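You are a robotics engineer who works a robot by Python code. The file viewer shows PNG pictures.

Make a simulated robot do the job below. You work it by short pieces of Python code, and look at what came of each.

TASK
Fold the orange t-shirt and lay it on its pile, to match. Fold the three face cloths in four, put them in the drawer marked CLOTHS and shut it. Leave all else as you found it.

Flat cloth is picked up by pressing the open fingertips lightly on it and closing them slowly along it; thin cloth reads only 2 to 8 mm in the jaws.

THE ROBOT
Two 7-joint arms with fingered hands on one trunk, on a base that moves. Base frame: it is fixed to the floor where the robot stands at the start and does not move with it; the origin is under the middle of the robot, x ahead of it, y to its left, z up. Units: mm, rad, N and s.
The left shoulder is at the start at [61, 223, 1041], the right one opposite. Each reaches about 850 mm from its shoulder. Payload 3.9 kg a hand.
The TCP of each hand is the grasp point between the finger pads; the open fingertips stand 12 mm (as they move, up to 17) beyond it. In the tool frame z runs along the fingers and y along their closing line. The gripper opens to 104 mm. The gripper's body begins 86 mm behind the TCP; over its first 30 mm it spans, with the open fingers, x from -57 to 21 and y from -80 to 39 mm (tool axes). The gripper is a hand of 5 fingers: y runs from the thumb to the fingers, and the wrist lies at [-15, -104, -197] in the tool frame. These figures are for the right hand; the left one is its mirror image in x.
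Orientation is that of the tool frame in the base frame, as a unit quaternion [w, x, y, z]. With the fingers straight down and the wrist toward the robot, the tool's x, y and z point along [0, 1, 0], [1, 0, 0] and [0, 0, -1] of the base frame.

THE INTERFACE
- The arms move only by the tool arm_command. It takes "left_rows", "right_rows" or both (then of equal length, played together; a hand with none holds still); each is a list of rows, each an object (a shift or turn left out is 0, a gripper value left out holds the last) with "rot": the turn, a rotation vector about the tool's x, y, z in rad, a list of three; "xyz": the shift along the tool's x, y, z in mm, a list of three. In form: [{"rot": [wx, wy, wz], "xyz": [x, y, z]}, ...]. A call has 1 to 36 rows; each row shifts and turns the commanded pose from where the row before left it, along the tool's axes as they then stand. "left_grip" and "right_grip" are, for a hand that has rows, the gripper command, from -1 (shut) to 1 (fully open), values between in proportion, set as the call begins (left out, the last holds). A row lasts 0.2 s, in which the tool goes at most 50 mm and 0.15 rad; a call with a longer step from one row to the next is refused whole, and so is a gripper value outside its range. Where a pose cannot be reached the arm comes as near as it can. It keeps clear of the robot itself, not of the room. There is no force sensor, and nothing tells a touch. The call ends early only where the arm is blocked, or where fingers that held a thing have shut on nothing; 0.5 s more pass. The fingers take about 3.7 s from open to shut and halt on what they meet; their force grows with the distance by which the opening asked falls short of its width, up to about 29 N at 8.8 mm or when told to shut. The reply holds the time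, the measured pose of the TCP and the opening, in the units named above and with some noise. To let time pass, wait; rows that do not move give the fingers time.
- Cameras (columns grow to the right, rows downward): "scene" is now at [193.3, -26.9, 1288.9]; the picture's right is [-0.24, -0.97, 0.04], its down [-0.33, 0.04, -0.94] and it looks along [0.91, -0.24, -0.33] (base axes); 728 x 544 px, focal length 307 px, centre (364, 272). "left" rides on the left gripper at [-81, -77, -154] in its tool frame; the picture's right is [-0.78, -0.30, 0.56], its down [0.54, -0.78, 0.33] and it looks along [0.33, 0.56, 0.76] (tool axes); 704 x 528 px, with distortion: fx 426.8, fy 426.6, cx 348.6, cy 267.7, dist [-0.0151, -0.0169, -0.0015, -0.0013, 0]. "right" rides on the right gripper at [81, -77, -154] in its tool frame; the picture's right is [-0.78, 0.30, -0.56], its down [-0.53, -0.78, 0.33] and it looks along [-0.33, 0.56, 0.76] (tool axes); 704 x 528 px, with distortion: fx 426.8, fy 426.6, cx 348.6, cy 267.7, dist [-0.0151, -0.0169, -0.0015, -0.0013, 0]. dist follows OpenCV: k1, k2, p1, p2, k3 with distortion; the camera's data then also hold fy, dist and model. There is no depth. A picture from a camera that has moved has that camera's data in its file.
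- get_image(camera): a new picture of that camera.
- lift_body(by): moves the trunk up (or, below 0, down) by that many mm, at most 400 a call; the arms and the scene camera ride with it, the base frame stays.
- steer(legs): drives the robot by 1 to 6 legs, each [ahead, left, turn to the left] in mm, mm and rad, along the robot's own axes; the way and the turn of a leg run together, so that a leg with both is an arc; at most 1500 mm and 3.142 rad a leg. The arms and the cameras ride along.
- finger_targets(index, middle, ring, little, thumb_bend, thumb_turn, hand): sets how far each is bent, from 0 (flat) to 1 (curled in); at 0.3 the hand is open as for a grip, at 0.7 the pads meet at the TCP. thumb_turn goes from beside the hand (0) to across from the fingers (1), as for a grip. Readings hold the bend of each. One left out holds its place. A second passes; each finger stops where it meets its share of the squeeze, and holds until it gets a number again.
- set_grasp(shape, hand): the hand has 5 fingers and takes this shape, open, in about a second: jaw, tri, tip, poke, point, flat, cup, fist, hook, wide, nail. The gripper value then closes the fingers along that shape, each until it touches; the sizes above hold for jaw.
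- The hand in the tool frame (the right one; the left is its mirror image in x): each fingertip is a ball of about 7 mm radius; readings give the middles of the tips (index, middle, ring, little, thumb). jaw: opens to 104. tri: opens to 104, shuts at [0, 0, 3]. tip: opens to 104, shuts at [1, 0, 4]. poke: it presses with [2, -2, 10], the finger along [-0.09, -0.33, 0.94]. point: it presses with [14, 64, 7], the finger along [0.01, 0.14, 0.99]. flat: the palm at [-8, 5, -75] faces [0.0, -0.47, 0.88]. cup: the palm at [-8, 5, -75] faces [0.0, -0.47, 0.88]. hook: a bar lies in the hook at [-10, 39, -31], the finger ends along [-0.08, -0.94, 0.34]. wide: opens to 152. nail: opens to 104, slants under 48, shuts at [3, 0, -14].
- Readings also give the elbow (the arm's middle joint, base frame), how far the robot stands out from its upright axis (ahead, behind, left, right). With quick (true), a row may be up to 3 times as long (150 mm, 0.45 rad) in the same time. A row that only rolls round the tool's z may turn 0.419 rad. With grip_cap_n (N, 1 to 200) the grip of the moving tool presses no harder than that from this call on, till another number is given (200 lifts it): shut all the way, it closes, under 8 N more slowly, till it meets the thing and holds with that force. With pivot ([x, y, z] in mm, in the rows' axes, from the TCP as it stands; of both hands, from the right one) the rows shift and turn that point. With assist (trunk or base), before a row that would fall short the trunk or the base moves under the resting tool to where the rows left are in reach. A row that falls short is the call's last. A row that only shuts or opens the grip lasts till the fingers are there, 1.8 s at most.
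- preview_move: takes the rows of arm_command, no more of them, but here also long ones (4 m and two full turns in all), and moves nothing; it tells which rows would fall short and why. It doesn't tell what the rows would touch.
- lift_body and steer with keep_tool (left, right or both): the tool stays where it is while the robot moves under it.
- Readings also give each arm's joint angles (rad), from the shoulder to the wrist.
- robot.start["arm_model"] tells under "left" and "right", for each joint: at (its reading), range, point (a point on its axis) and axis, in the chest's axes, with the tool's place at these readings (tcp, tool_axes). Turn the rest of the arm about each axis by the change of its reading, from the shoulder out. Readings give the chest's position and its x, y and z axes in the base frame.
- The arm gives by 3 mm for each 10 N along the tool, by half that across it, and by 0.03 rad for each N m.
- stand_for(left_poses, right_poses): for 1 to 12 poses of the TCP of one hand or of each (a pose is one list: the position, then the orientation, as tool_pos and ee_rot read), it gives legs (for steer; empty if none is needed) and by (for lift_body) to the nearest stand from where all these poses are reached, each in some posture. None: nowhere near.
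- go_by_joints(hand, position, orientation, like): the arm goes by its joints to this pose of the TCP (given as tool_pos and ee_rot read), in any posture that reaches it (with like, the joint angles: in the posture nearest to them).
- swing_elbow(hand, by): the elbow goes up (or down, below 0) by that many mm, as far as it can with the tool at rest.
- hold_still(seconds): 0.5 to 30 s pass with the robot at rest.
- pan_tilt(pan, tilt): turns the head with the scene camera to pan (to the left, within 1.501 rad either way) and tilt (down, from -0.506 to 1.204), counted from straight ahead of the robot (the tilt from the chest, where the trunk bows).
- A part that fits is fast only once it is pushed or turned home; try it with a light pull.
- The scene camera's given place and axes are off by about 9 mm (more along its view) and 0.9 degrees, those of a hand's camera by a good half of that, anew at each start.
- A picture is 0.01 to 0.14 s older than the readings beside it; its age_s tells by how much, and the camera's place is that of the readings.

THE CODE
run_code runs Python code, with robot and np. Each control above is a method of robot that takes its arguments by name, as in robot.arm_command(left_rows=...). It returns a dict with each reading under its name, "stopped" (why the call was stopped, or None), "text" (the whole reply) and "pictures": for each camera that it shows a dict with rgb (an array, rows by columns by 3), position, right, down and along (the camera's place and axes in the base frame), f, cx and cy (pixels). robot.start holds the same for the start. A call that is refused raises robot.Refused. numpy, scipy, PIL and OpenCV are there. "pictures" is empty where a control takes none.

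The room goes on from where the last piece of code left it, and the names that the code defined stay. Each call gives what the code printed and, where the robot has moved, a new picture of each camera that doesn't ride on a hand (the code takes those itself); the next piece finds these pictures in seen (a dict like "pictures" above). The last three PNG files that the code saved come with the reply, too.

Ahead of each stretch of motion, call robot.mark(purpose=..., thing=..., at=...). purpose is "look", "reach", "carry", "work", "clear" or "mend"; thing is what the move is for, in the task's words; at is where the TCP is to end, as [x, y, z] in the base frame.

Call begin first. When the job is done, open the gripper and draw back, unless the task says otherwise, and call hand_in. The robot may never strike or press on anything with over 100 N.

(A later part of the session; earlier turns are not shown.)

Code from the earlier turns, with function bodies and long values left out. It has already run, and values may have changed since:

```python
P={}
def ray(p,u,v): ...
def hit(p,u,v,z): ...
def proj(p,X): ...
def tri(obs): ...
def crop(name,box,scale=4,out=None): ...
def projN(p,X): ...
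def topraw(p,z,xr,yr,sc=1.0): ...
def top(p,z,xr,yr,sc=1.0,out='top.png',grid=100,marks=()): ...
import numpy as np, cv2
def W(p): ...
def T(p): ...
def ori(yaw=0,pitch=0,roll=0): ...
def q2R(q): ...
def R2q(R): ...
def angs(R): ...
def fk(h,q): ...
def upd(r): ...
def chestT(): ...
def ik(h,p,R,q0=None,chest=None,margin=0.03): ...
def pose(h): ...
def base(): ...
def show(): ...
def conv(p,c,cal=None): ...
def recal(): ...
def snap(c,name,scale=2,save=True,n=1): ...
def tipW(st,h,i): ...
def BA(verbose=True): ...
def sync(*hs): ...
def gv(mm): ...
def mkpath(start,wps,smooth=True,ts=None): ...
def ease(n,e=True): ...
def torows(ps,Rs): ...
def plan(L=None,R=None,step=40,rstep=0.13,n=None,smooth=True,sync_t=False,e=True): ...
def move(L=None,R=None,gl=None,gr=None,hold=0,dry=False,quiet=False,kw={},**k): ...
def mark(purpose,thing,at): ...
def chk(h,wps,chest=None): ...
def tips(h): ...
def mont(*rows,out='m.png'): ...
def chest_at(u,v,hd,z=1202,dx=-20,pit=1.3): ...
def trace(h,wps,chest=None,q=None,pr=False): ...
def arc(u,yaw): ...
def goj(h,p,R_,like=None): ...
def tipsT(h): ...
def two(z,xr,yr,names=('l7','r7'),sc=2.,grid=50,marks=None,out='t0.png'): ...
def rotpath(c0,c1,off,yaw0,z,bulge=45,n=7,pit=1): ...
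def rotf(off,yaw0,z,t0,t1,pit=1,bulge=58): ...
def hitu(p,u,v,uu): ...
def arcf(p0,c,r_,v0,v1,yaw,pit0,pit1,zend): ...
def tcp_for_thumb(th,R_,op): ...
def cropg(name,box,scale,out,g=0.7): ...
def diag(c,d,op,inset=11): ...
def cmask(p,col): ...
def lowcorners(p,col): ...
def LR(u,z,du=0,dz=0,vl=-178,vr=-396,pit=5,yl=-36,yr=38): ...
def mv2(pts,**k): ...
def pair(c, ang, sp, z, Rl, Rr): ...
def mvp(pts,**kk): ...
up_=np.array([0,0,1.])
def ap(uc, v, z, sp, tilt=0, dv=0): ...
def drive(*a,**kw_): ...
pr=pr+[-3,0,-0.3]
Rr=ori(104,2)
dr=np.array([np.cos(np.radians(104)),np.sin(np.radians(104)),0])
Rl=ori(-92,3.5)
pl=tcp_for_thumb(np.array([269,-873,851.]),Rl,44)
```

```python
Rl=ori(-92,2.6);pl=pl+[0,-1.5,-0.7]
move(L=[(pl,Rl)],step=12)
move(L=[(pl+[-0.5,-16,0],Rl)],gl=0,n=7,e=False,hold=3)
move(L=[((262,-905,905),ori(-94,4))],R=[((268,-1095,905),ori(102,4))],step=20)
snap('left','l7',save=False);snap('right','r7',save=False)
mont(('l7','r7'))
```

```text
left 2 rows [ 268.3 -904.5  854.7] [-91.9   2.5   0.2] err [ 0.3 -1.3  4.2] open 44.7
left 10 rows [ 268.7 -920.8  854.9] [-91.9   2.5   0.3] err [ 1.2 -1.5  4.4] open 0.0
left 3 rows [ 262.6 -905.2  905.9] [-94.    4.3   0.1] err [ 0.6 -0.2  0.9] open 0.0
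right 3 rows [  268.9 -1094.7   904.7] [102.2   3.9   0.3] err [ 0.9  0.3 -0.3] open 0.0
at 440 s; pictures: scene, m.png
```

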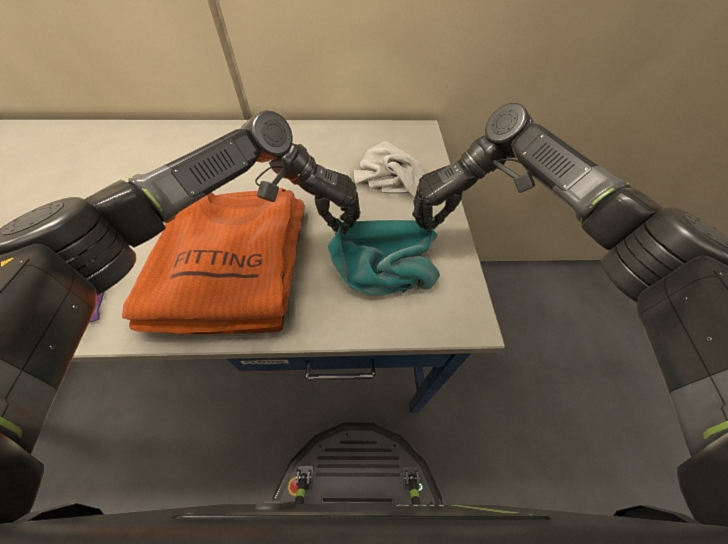

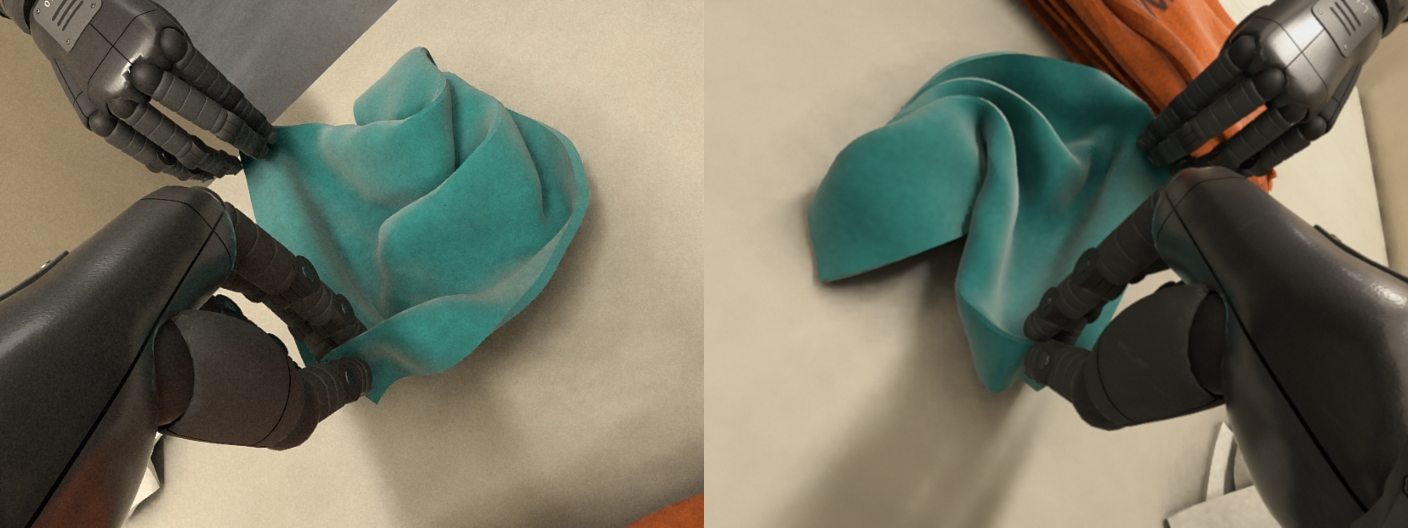

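```python
mark('carry','teal face cloth',(170,-835,1215))
up=[pair((235,-990),-90,200,1010,ori(-97,10),ori(100,10)),pair((195,-960),-90,208,1120,ori(-100,18),ori(100,18)),pair((170,-940),-90,210,1215,ori(-100,25),ori(100,25))]
chk('left',[p[0] for p in up]);chk('right',[p[1] for p in up])
mvp(up,step=40)
snap('left','l7',save=False);snap('right','r7',save=False);snap('scene','s7',save=False,n=3)
mont(('l7','r7'))
crop('s7',(200,20,520,330),3.5,'c1.png')
```

```text
left [ 235. -890. 1010.] [-97.  10.   0.] e 0.0 0.000 [1.35, 0.54, -1.21, 1.32, 1.98, -1.26, -1.0]
left [ 195. -856. 1120.] [-100.   18.    0.] e 0.0 0.000 [1.43, 0.68, -1.07, 1.46, 2.17, -1.38, -0.93]
left [ 170. -835. 1215.] [-100.   25.    0.] e 0.0 0.000 [1.52, 0.74, -0.96, 1.47, 2.32, -1.44, -0.84]
right [  235. -1090.  1010.] [100.  10.   0.] e 0.0 0.000 [1.33, 0.63, -1.13, 1.21, 2.05, -1.47, -1.23]
right [  195. -1064.  1120.] [100.  18.   0.] e 0.0 0.000 [1.42, 0.69, -1.04, 1.39, 2.2, -1.48, -1.02]
right [  170. -1045.  1215.] [100.  25.   0.] e 0.0 0.000 [1.52, 0.68, -0.96, 1.41, 2.32, -1.47, -0.87]
left 11 rows [ 170.7 -834.7 1215.3] [-100.    25.3    0.1] err [0.7 0.3 0.3] open 0.0
right 11 rows [  171.3 -1043.5  1214.7] [99.6 24.9  0.2] err [ 1.3  1.5 -0.3] open 0.0
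at 444 s; pictures: scene, m.png, c1.png
```

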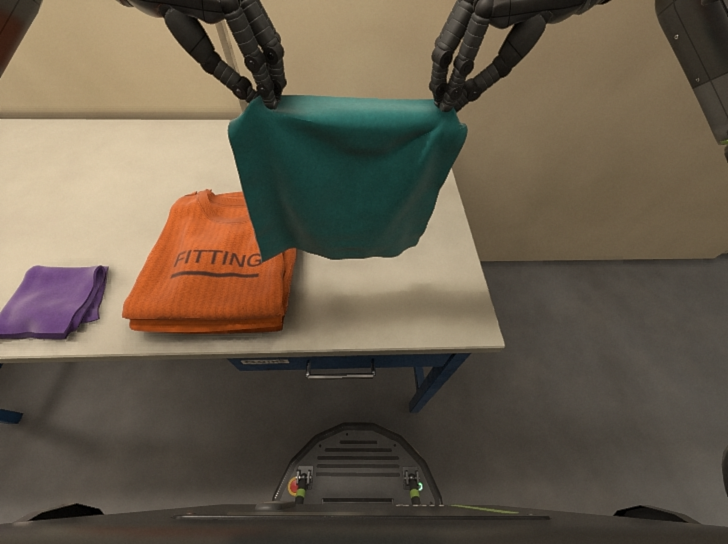

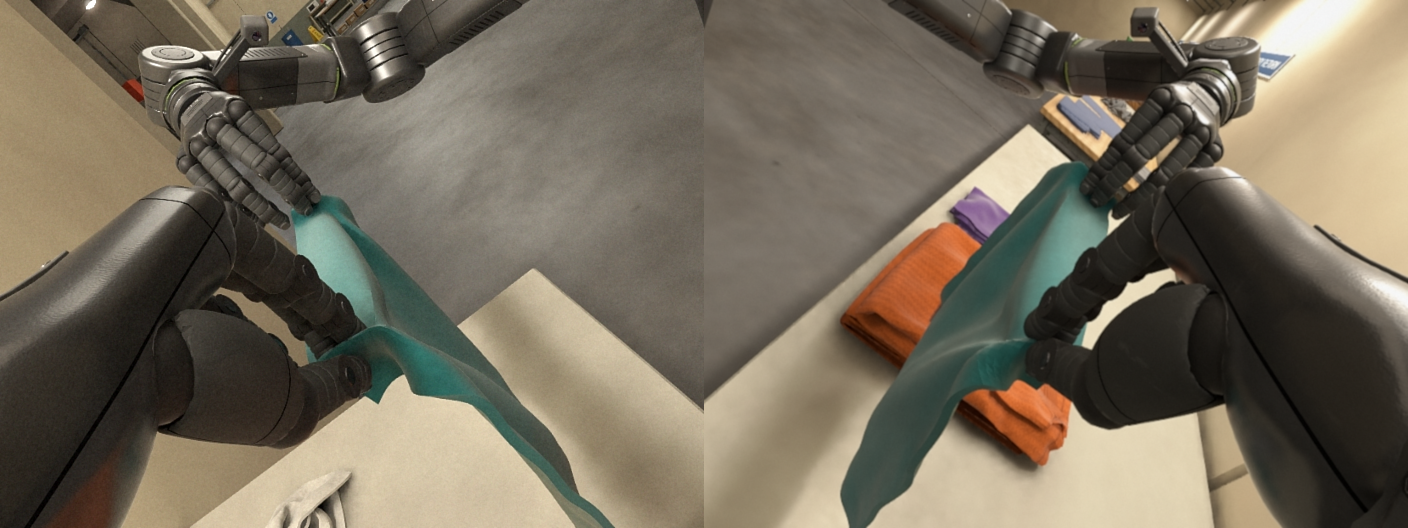

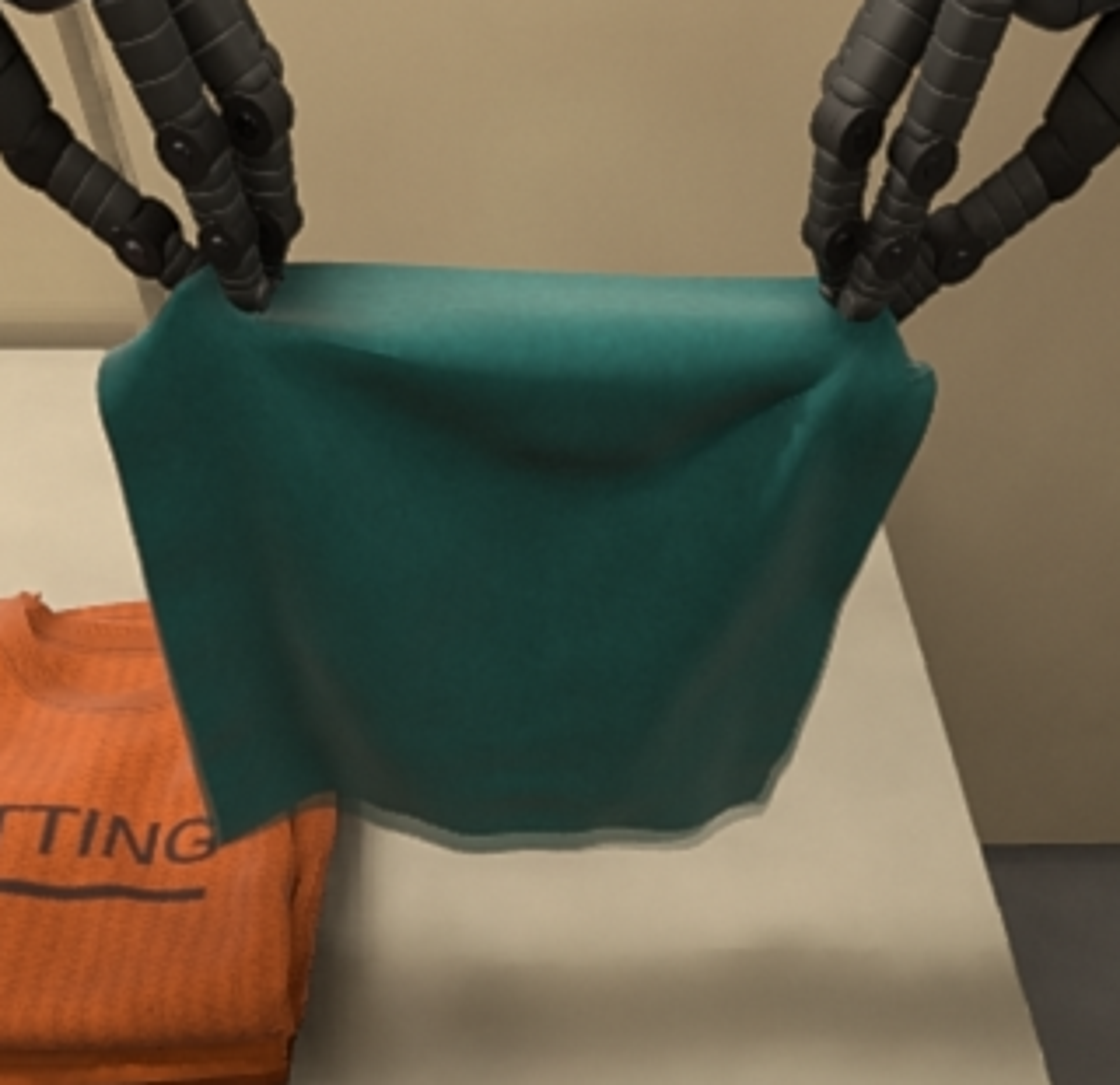

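```python
lay=[pair((60,-1005),-90,212,1160,ori(-97,22),ori(97,22)),pair((62,-1012),-90,212,1122,ori(-95,18),ori(95,18)),
     pair((185,-1012),-90,212,990,ori(-92,12),ori(92,12)),pair((305,-1012),-90,212,868,ori(-88,6),ori(88,6))]
lay[0]=pair((45,-1003),-90,212,1165,ori(-97,22),ori(97,22))
chk('left',[p[0] for p in lay]);chk('right',[p[1] for p in lay])
r=mvp(lay,dry=True,step=40)
```

```text
left [  45. -897. 1165.] [-97.  22.   0.] e 0.0 0.000 [1.44, 0.87, -1.0, 2.09, 2.15, -1.07, -0.46]
left [  62. -906. 1122.] [-95.  18.   0.] e 0.0 0.000 [1.41, 0.84, -1.09, 2.08, 2.02, -1.05, -0.45]
left [ 185. -906.  990.] [-92.  12.   0.] e 0.0 0.000 [1.27, 0.65, -1.23, 1.62, 1.89, -1.06, -0.79]
left [ 305. -906.  868.] [-88.   6.  -0.] e 0.0 0.000 [1.22, 0.29, -1.27, 0.83, 1.88, -1.12, -1.2]
right [   45. -1109.  1165.] [97. 22. -0.] e 0.0 0.000 [1.34, 1.16, -0.9, 1.98, 2.43, -1.31, -0.83]
right [   62. -1118.  1122.] [95. 18.  0.] e 0.0 0.000 [1.3, 1.16, -0.95, 1.97, 2.33, -1.29, -0.87]
right [  185. -1118.   990.] [92. 12.  0.] e 0.0 0.000 [1.21, 0.88, -1.13, 1.53, 2.08, -1.28, -1.11]
right [  305. -1118.   868.] [88.  6.  0.] e 0.0 0.000 [1.23, 0.44, -1.22, 0.71, 1.97, -1.31, -1.48]
19 rows; every row is in reach
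left fingertips at the last pose, as now bent (base frame): [[941.0, -1034.0, 864.0], [955.0, -1035.0, 864.0], [975.0, -1030.0, 868.0], [990.0, -1031.0, 880.0], [947.0, -1018.0, 864.0]]
right fingertips at the last pose, as now bent (base frame): [[917.0, -1232.0, 864.0], [929.0, -1231.0, 863.0], [949.0, -1243.0, 868.0], [965.0, -1244.0, 880.0], [921.0, -1246.0, 864.0]]
at 448 s; pictures: scene
```

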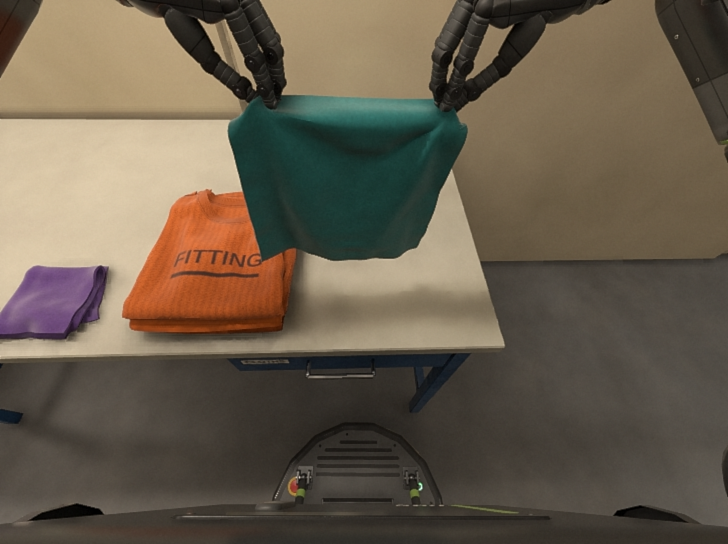

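```python
mark('work','teal face cloth: spread it flat',(305,-906,868))
mvp(lay,step=34)
snap('scene','s8',save=False,n=2)
mvp([pair((309,-1012),-90,222,864,ori(-88,2),ori(88,2))],gl=46,gr=46,n=5,e=False)
mark('reach','teal face cloth: middle of both side edges',(180,-890,900))
mvp([pair((305,-1012),-90,228,915,ori(-85,2),ori(85,2)),pair((245,-1012),-90,260,945,ori(-42,2),ori(42,2)),pair((180,-1012),-90,275,935,ori(0,2),ori(0,2))],step=45)
snap('left','l7',save=False);snap('right','r7',save=False);snap('scene','s7',save=False,n=3)
mont(('l7','r7'))
two(845.5,(0,380),(-1200,-830),sc=1.8)
top(P['s7'],845.5,(0,380),(-1200,-800),sc=2.4,out='t1.png',grid=50)
```

```text
left 24 rows [ 304.2 -909.5  868.9] [-88.2   6.6  -0.2] err [-0.8 -3.5  0.9] open 0.0
right 24 rows [  305.3 -1114.8   868.8] [88.1  6.7  0.1] err [0.3 3.2 0.8] open 0.0
left 5 rows [ 308.5 -900.4  864. ] [-87.9   2.2  -0.3] err [-0.5  0.6  0. ] open 45.9
right 5 rows [  309.9 -1123.2   864.5] [87.9  2.1 -0.2] err [ 0.9 -0.2  0.5] open 46.4
left 15 rows [ 180.2 -874.8  935.5] [ 0.1  2.1 -0. ] err [ 0.2 -0.3  0.5] open 45.9
right 15 rows [  180.8 -1148.6   935.4] [-0.1  2.  -0.1] err [0.8 0.9 0.4] open 46.4
at 460 s; pictures: scene, m.png, t0.png, t1.png
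```

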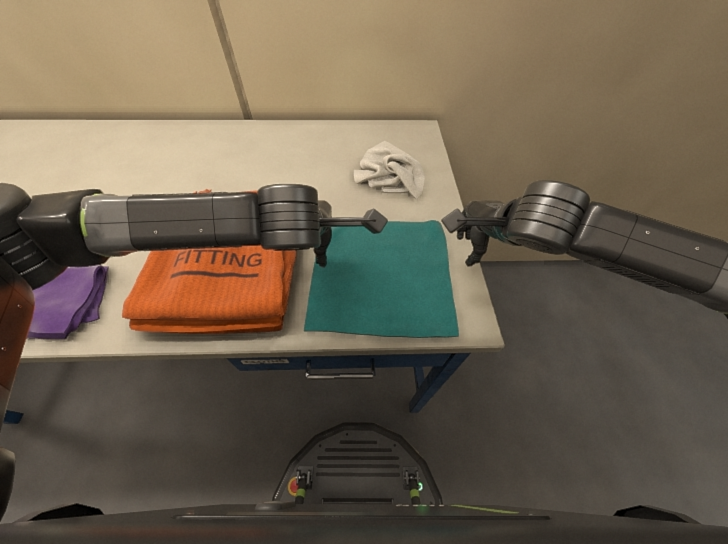

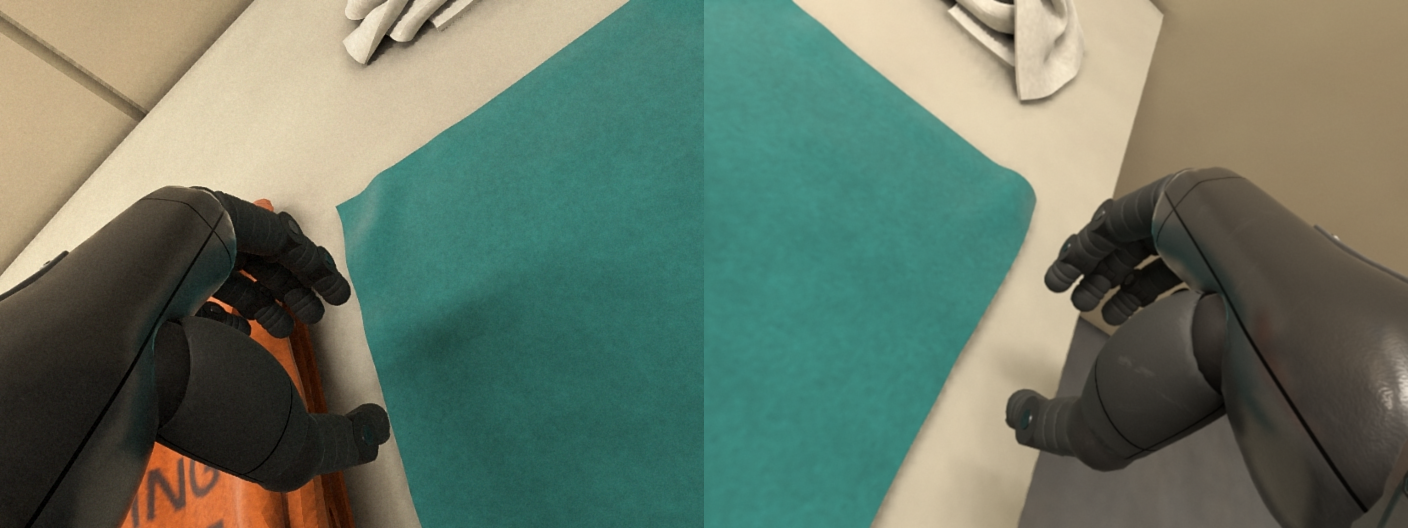

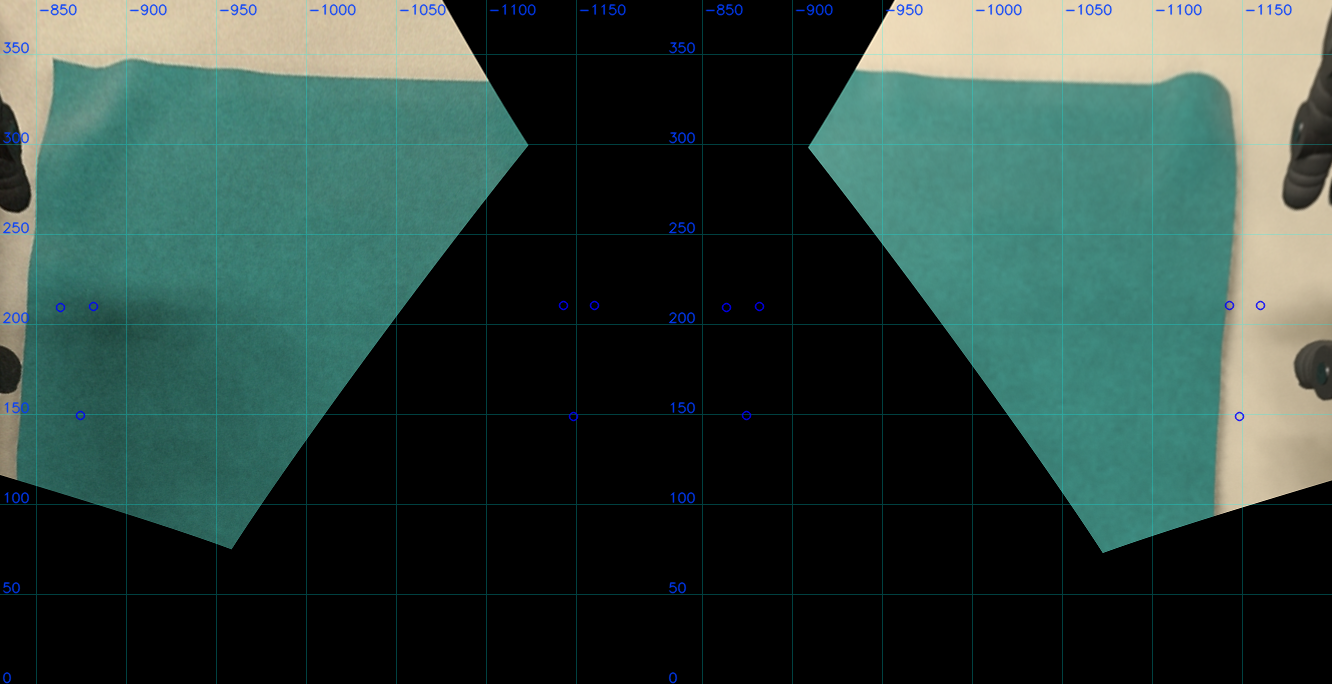

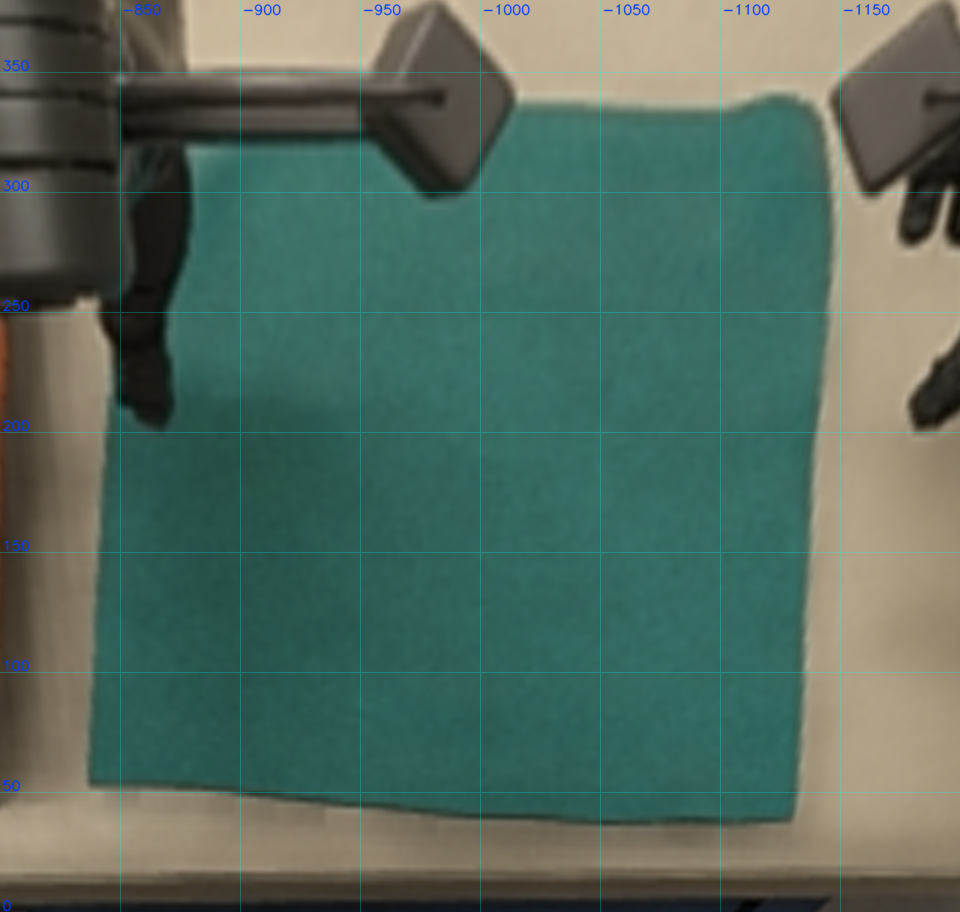

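```python
a=np.radians(-3.2);e1=np.array([np.cos(a),np.sin(a),0]);e2=np.array([np.sin(a),-np.cos(a),0])
pl=np.array([200,-845,850.6])-e1*9.5+e2*31; pr=np.array([184.5,-1139,850.6])-e1*9.5-e2*25
Rm=ori(-3.2,2.6);print(pl,pr)
move(L=[(pl+up_*22,Rm),(pl,Rm)],R=[(pr+up_*22,Rm),(pr,Rm)],step=22)
move(L=[(pl,Rm)],R=[(pr,Rm)],gl=0,gr=0,n=8,e=False,hold=3)
snap('left','l7',save=False);snap('right','r7',save=False);snap('scene','s7',save=False,n=3)
mont(('l7','r7'))
two(845.5,(0,380),(-1200,-830),sc=1.8)
top(P['s7'],845.5,(0,380),(-1200,-800),sc=2.4,out='t1.png',grid=50)
```

```text
[ 188.8 -875.4  850.6] [  176.4 -1113.5   850.6]
left 6 rows [ 187.6 -876.1  855.3] [-3.1  2.5 -0.2] err [-1.2 -0.6  4.7] open 45.8
right 6 rows [  176.3 -1111.8   854.8] [-3.4  2.4  0.1] err [-0.1  1.7  4.2] open 46.8
left 11 rows [ 188.2 -876.4  855.8] [-3.1  2.9 -0.2] err [-0.6 -1.   5.2] open 0.0
right 11 rows [  176.7 -1112.1   855.2] [-3.3  2.9  0.1] err [0.3 1.4 4.6] open 0.0
at 466 s; pictures: scene, m.png, t0.png, t1.png
```

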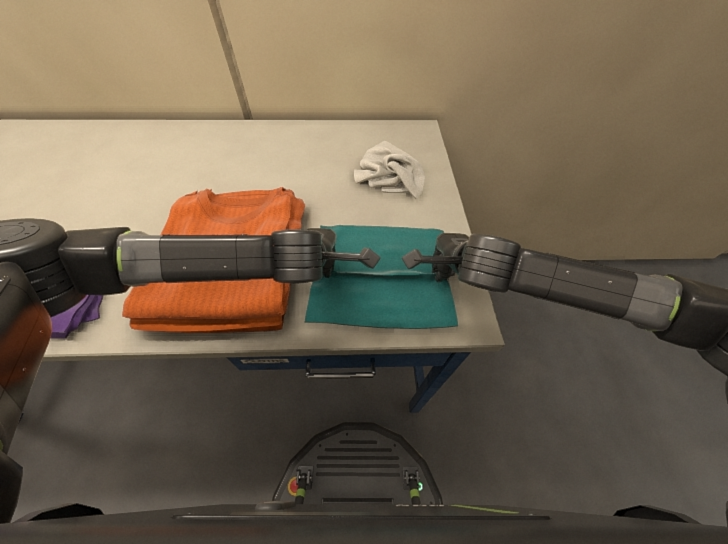

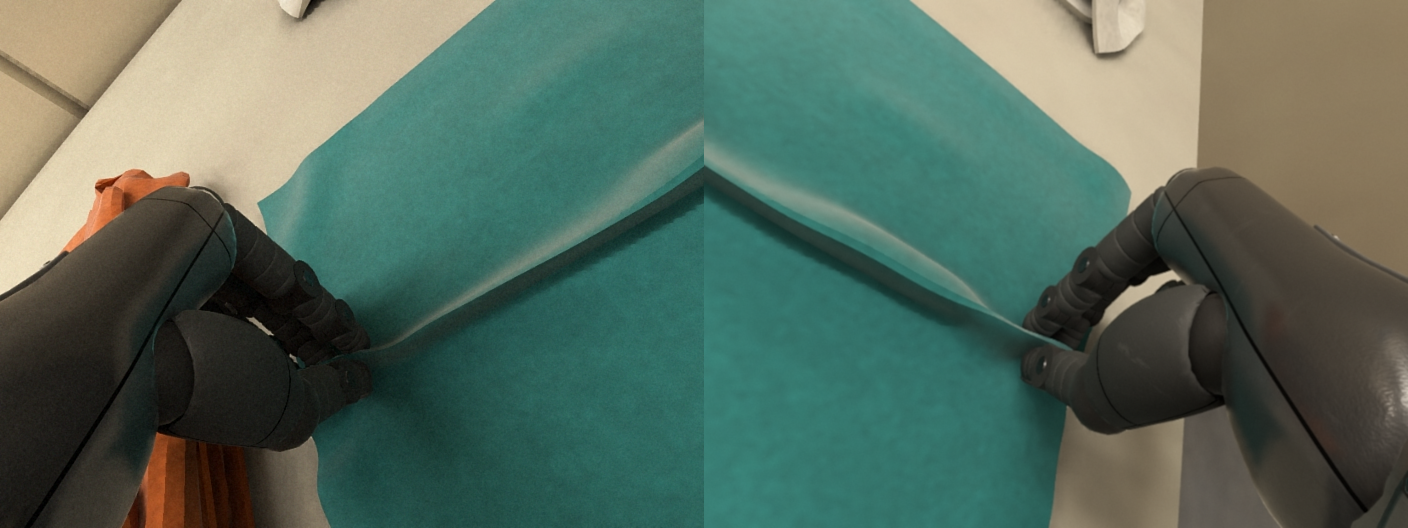

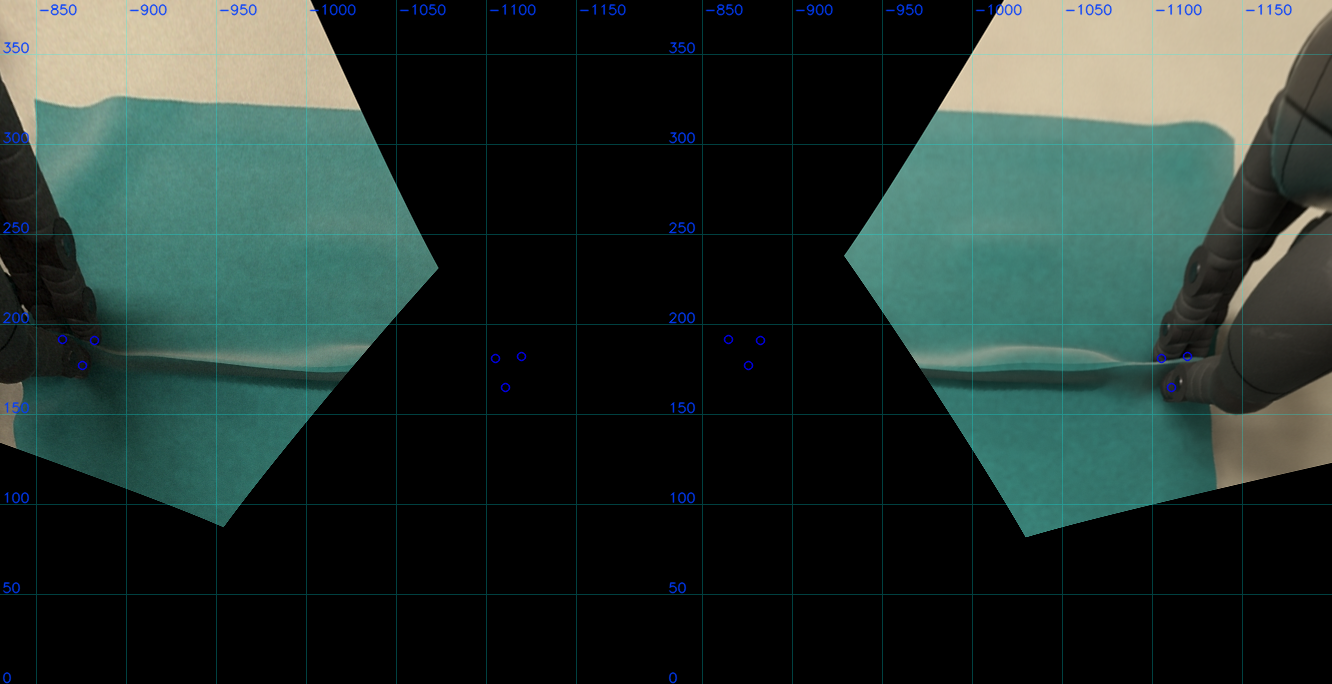

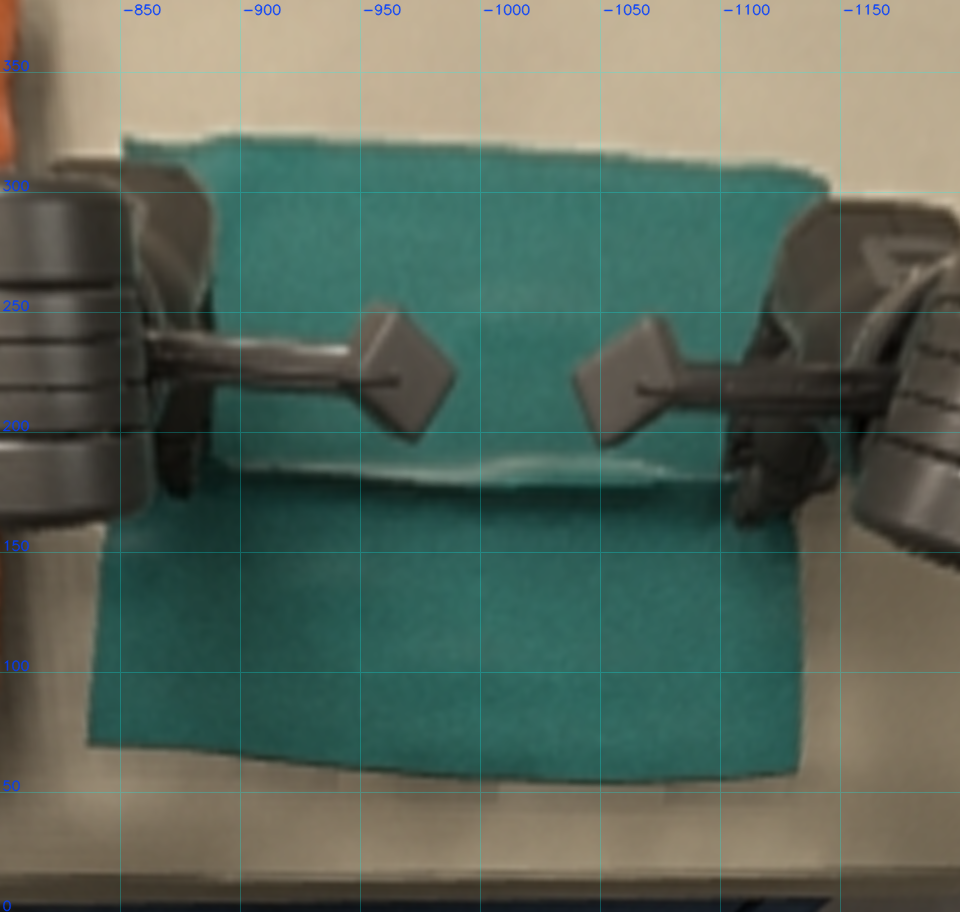

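```python
mark('work','teal face cloth: first fold',(215,-893,868))
sp=np.linalg.norm(pl-pr);cc=(pl+pr)[:2]/2;print(sp,cc)
mvp([pair(cc+[-4,-4],-93,sp+2,905,Rm,Rm),pair((120,-1008),-91,sp+5,985,ori(-1,0),ori(-1,0)),pair((62,-1014),-90,sp+6,1016,ori(0,-5),ori(0,-5))],step=28)
snap('left','l8',save=False);snap('right','r8',save=False);snap('scene','s8',save=False)
mvp([pair((88,-1014),-90,sp+7,990,ori(0,-10),ori(0,-10)),pair((155,-1014),-90,sp+7,920,ori(0,-22),ori(0,-22)),pair((218,-1014),-90,sp+7,868,ori(0,-32),ori(0,-32))],step=22)
snap('left','l7',save=False);snap('right','r7',save=False);snap('scene','s7',save=False,n=3)
mont(('l8','r8'),('l7','r7'))
top(P['s7'],847,(0,280),(-1200,-820),sc=3,out='t1.png',grid=50)
```

```text
238.40865417251018 [ 182.6 -994.5]
left 11 rows [  61.5 -892.1 1016.8] [ 0.3 -4.9 -0.2] err [-0.5 -0.3  0.8] open 0.0
right 11 rows [   61.5 -1135.4  1016.6] [-0.2 -5.   0. ] err [-0.5  0.8  0.6] open 0.0
left 12 rows [ 217.  -891.5  868.8] [  0.2 -32.1   0.1] err [-1.  -0.2  0.8] open 0.0
right 12 rows [  218.2 -1135.3   868.3] [  0.  -32.    0.3] err [0.2 1.4 0.3] open 0.0
at 472 s; pictures: scene, m.png, t1.png
```

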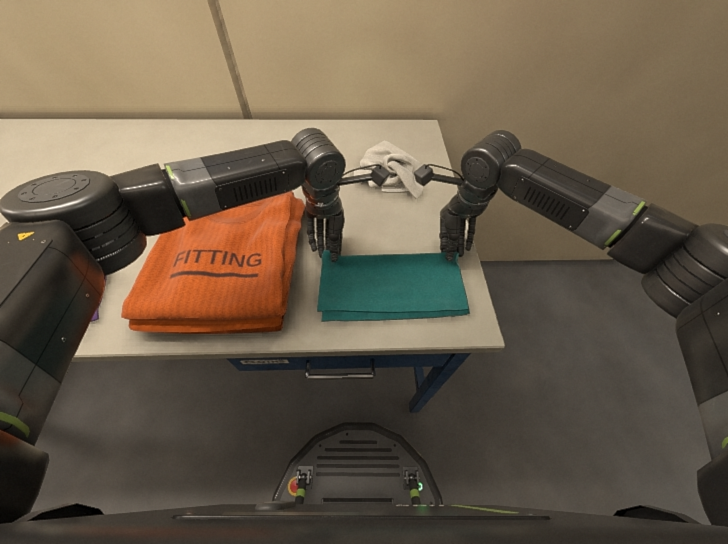

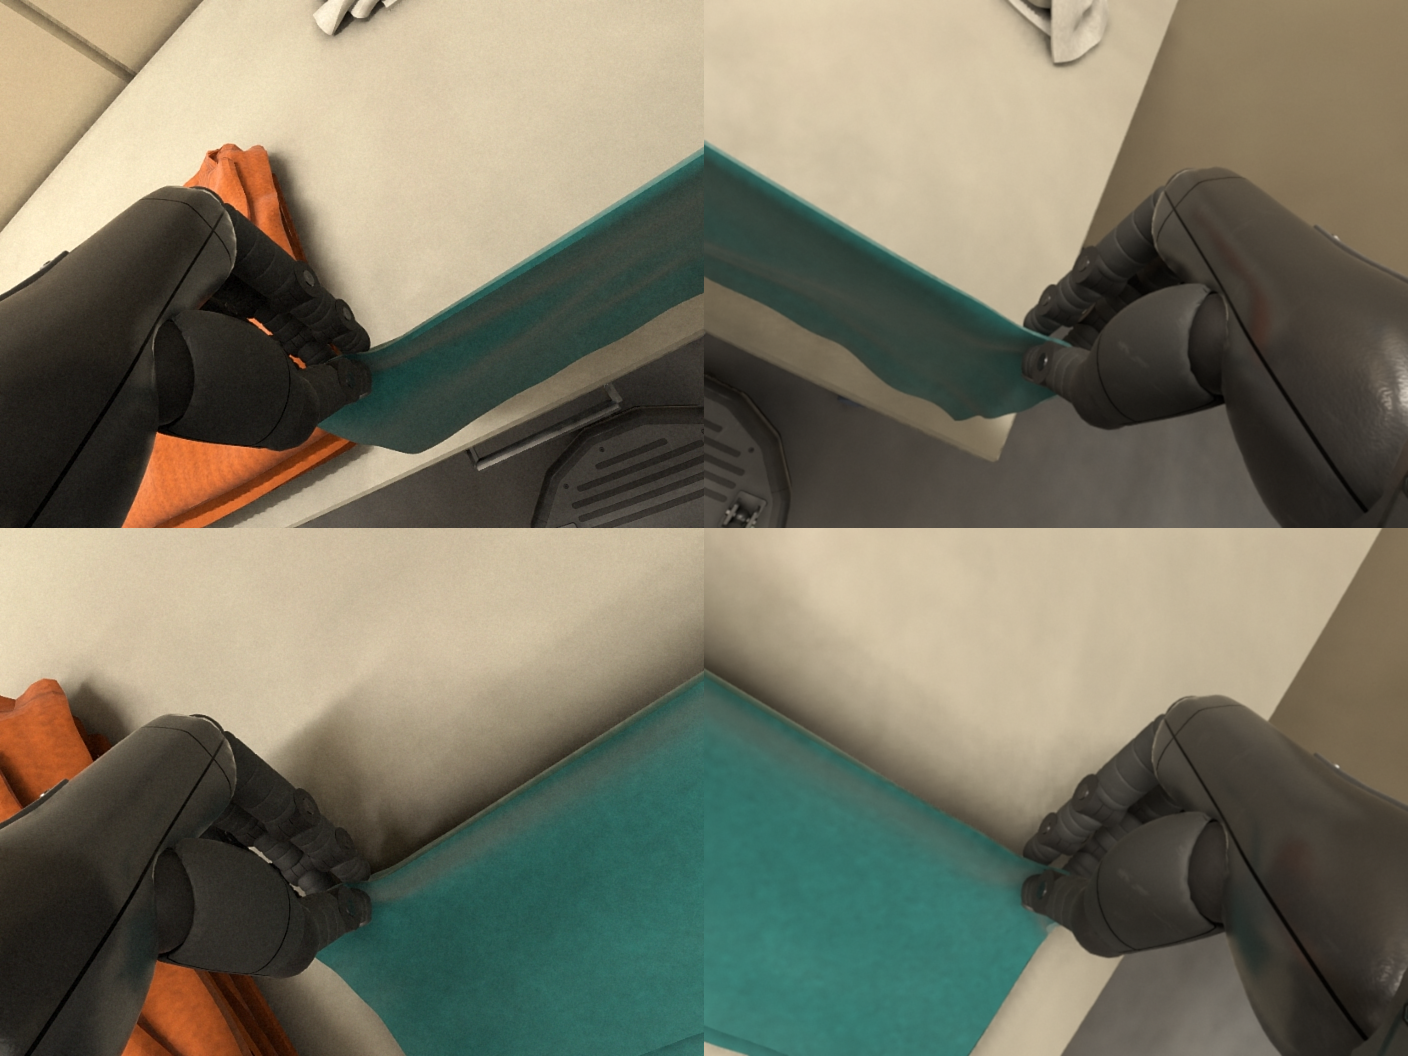

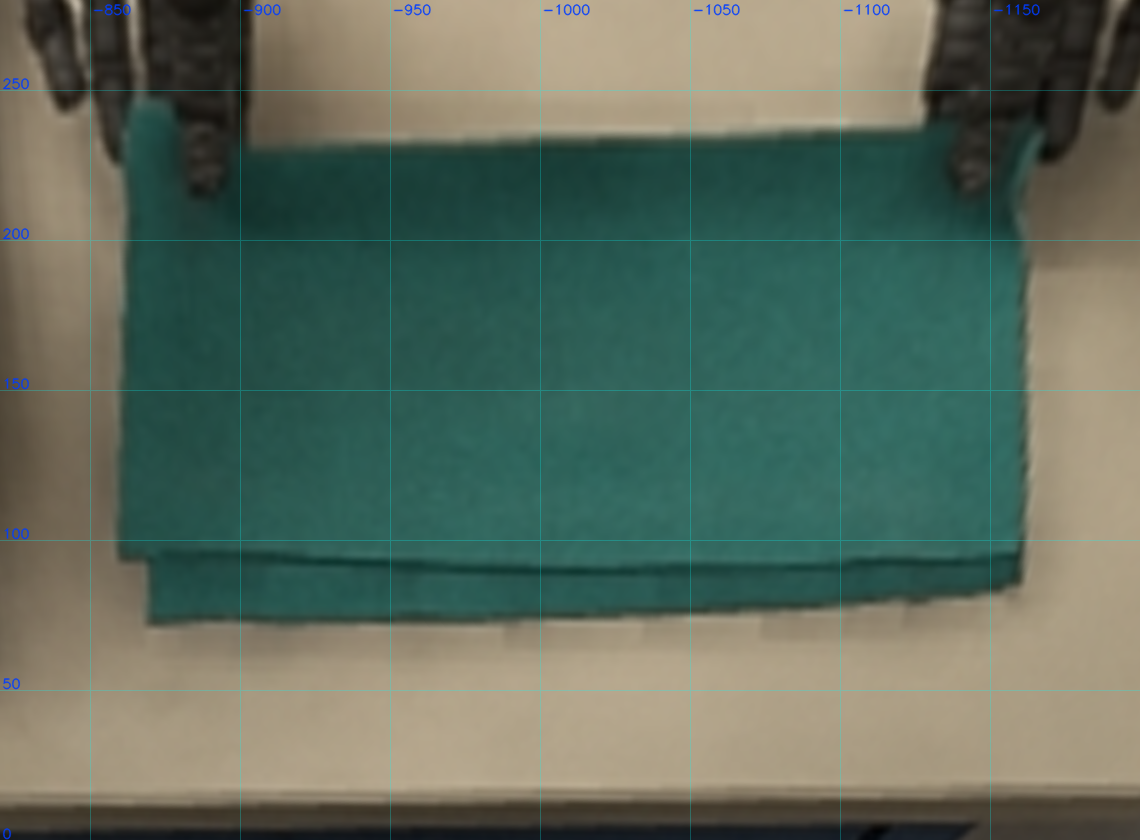

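```python
mark('clear','teal face cloth',(225,-890,915))
mvp([pair((224,-1014),-90,sp+7,869,ori(0,-24),ori(0,-24))],gl=40,gr=40,n=5,e=False)
mark('reach','teal face cloth: middle of the strip',(210,-1004,880))
move(L=[((228,-893,914),ori(-3,-15)),((222,-905,948),ori(-45,-3)),((210,-950,930),ori(-88,1))],
     R=[((228,-1135,914),ori(3,-15)),((178,-1128,948),ori(45,-3)),((112,-1070,930),ori(88,1))],gl=48,gr=48,step=45)
snap('left','l7',save=False);snap('right','r7',save=False);snap('scene','s7',save=False,n=3)
two(849,(30,280),(-1190,-830),sc=1.9)
top(P['s7'],849,(30,280),(-1190,-830),sc=3.0,out='t1.png',grid=50)
```

```text
left 5 rows [ 223.7 -891.2  869.5] [  0.3 -24.4   0.1] err [-0.3  0.1  0.5] open 39.8
right 5 rows [  224.4 -1136.3   869.4] [ -0.2 -23.9   0.2] err [0.4 0.4 0.4] open 41.1
left 15 rows [ 209.6 -950.5  930.8] [-87.9   1.1  -0.1] err [-0.4 -0.5  0.8] open 46.5
right 15 rows [  113.1 -1068.8   929.9] [87.9  0.9  0.1] err [ 1.1  1.2 -0.1] open 46.9
at 478 s; pictures: scene, t0.png, t1.png
```

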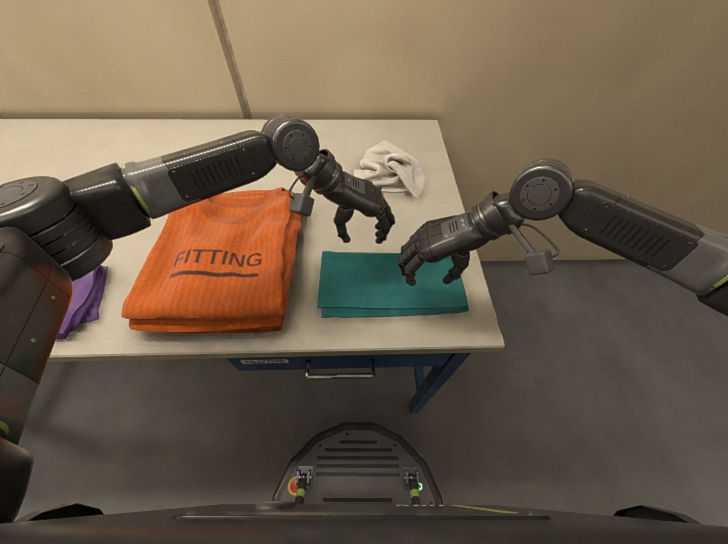

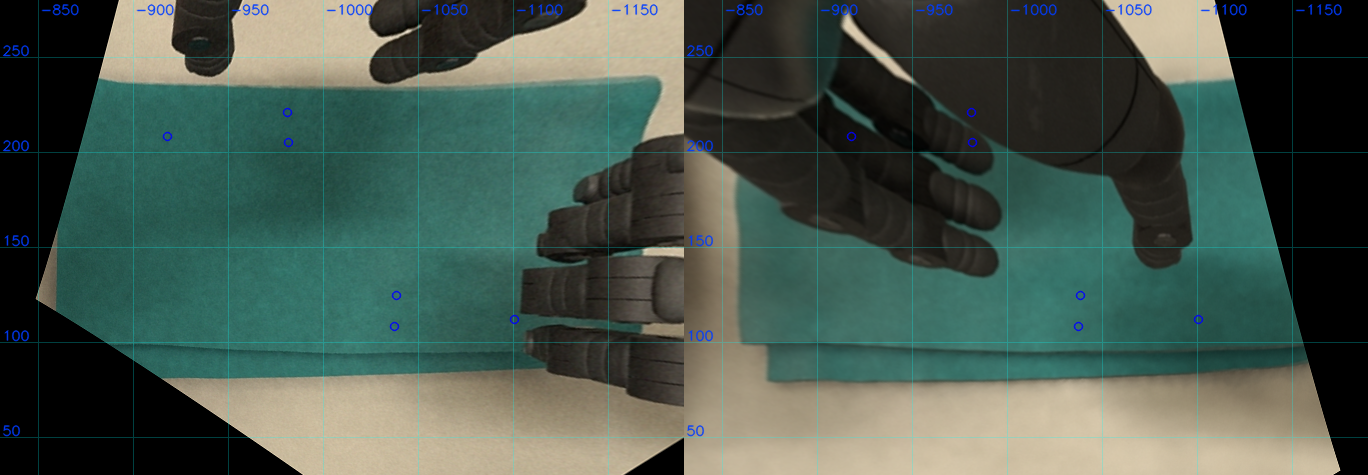

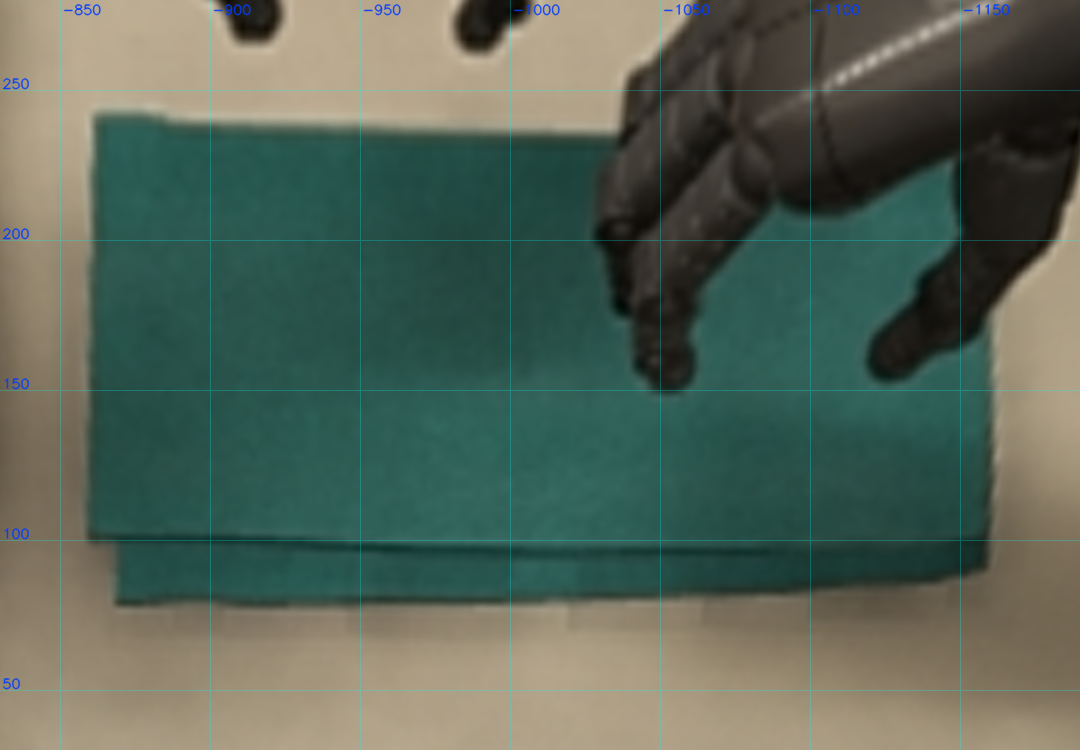

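```python
Rl=ori(-90,2.6);Rr=ori(90,2.6)
pl=np.array([212,-1005,853.8]);pr=np.array([113,-1010,853.8])
move(L=[(pl+[0,6,35],Rl),(pl+up_*15,Rl),(pl,Rl)],R=[(pr+[0,-6,35],Rr),(pr+up_*15,Rr),(pr,Rr)],step=22)
move(L=[(pl,Rl)],R=[(pr,Rr)],gl=0,gr=0,n=8,e=False,hold=3)
snap('left','l7',save=False);snap('right','r7',save=False);snap('scene','s7',save=False,n=3)
mont(('l7','r7'))
top(P['s7'],849,(30,280),(-1190,-830),sc=3.0,out='t1.png',grid=50)
print(tipsT('left'),tipsT('right'))
```

```text
left 7 rows [  211.3 -1005.8   858.1] [-89.7   2.5   0.1] err [-0.7 -0.8  4.3] open 46.9
right 7 rows [  114.9 -1008.3   857.4] [89.5  2.5  0. ] err [1.9 1.7 3.6] open 47.5
left 11 rows [  211.4 -1005.5   858. ] [-89.7   2.6  -0.1] err [-0.6 -0.5  4.2] open 0.0
right 11 rows [  116.3 -1007.6   858.6] [89.6  2.7 -0.3] err [3.3 2.4 4.8] open 0.0
[[  203.9 -1011.2   853.3]
 [  218.8 -1010.8   853.5]
 [  239.3 -1006.2   857.9]
 [  254.4 -1006.8   869. ]
 [  208.7  -991.9   854.3]] [[  109.6 -1004.8   855.6]
 [  126.6 -1005.5   852.9]
 [  144.1 -1006.2   857.5]
 [  159.5 -1006.8   870.4]
 [  115.9 -1022.2   854. ]]
at 484 s; pictures: scene, m.png, t1.png
```

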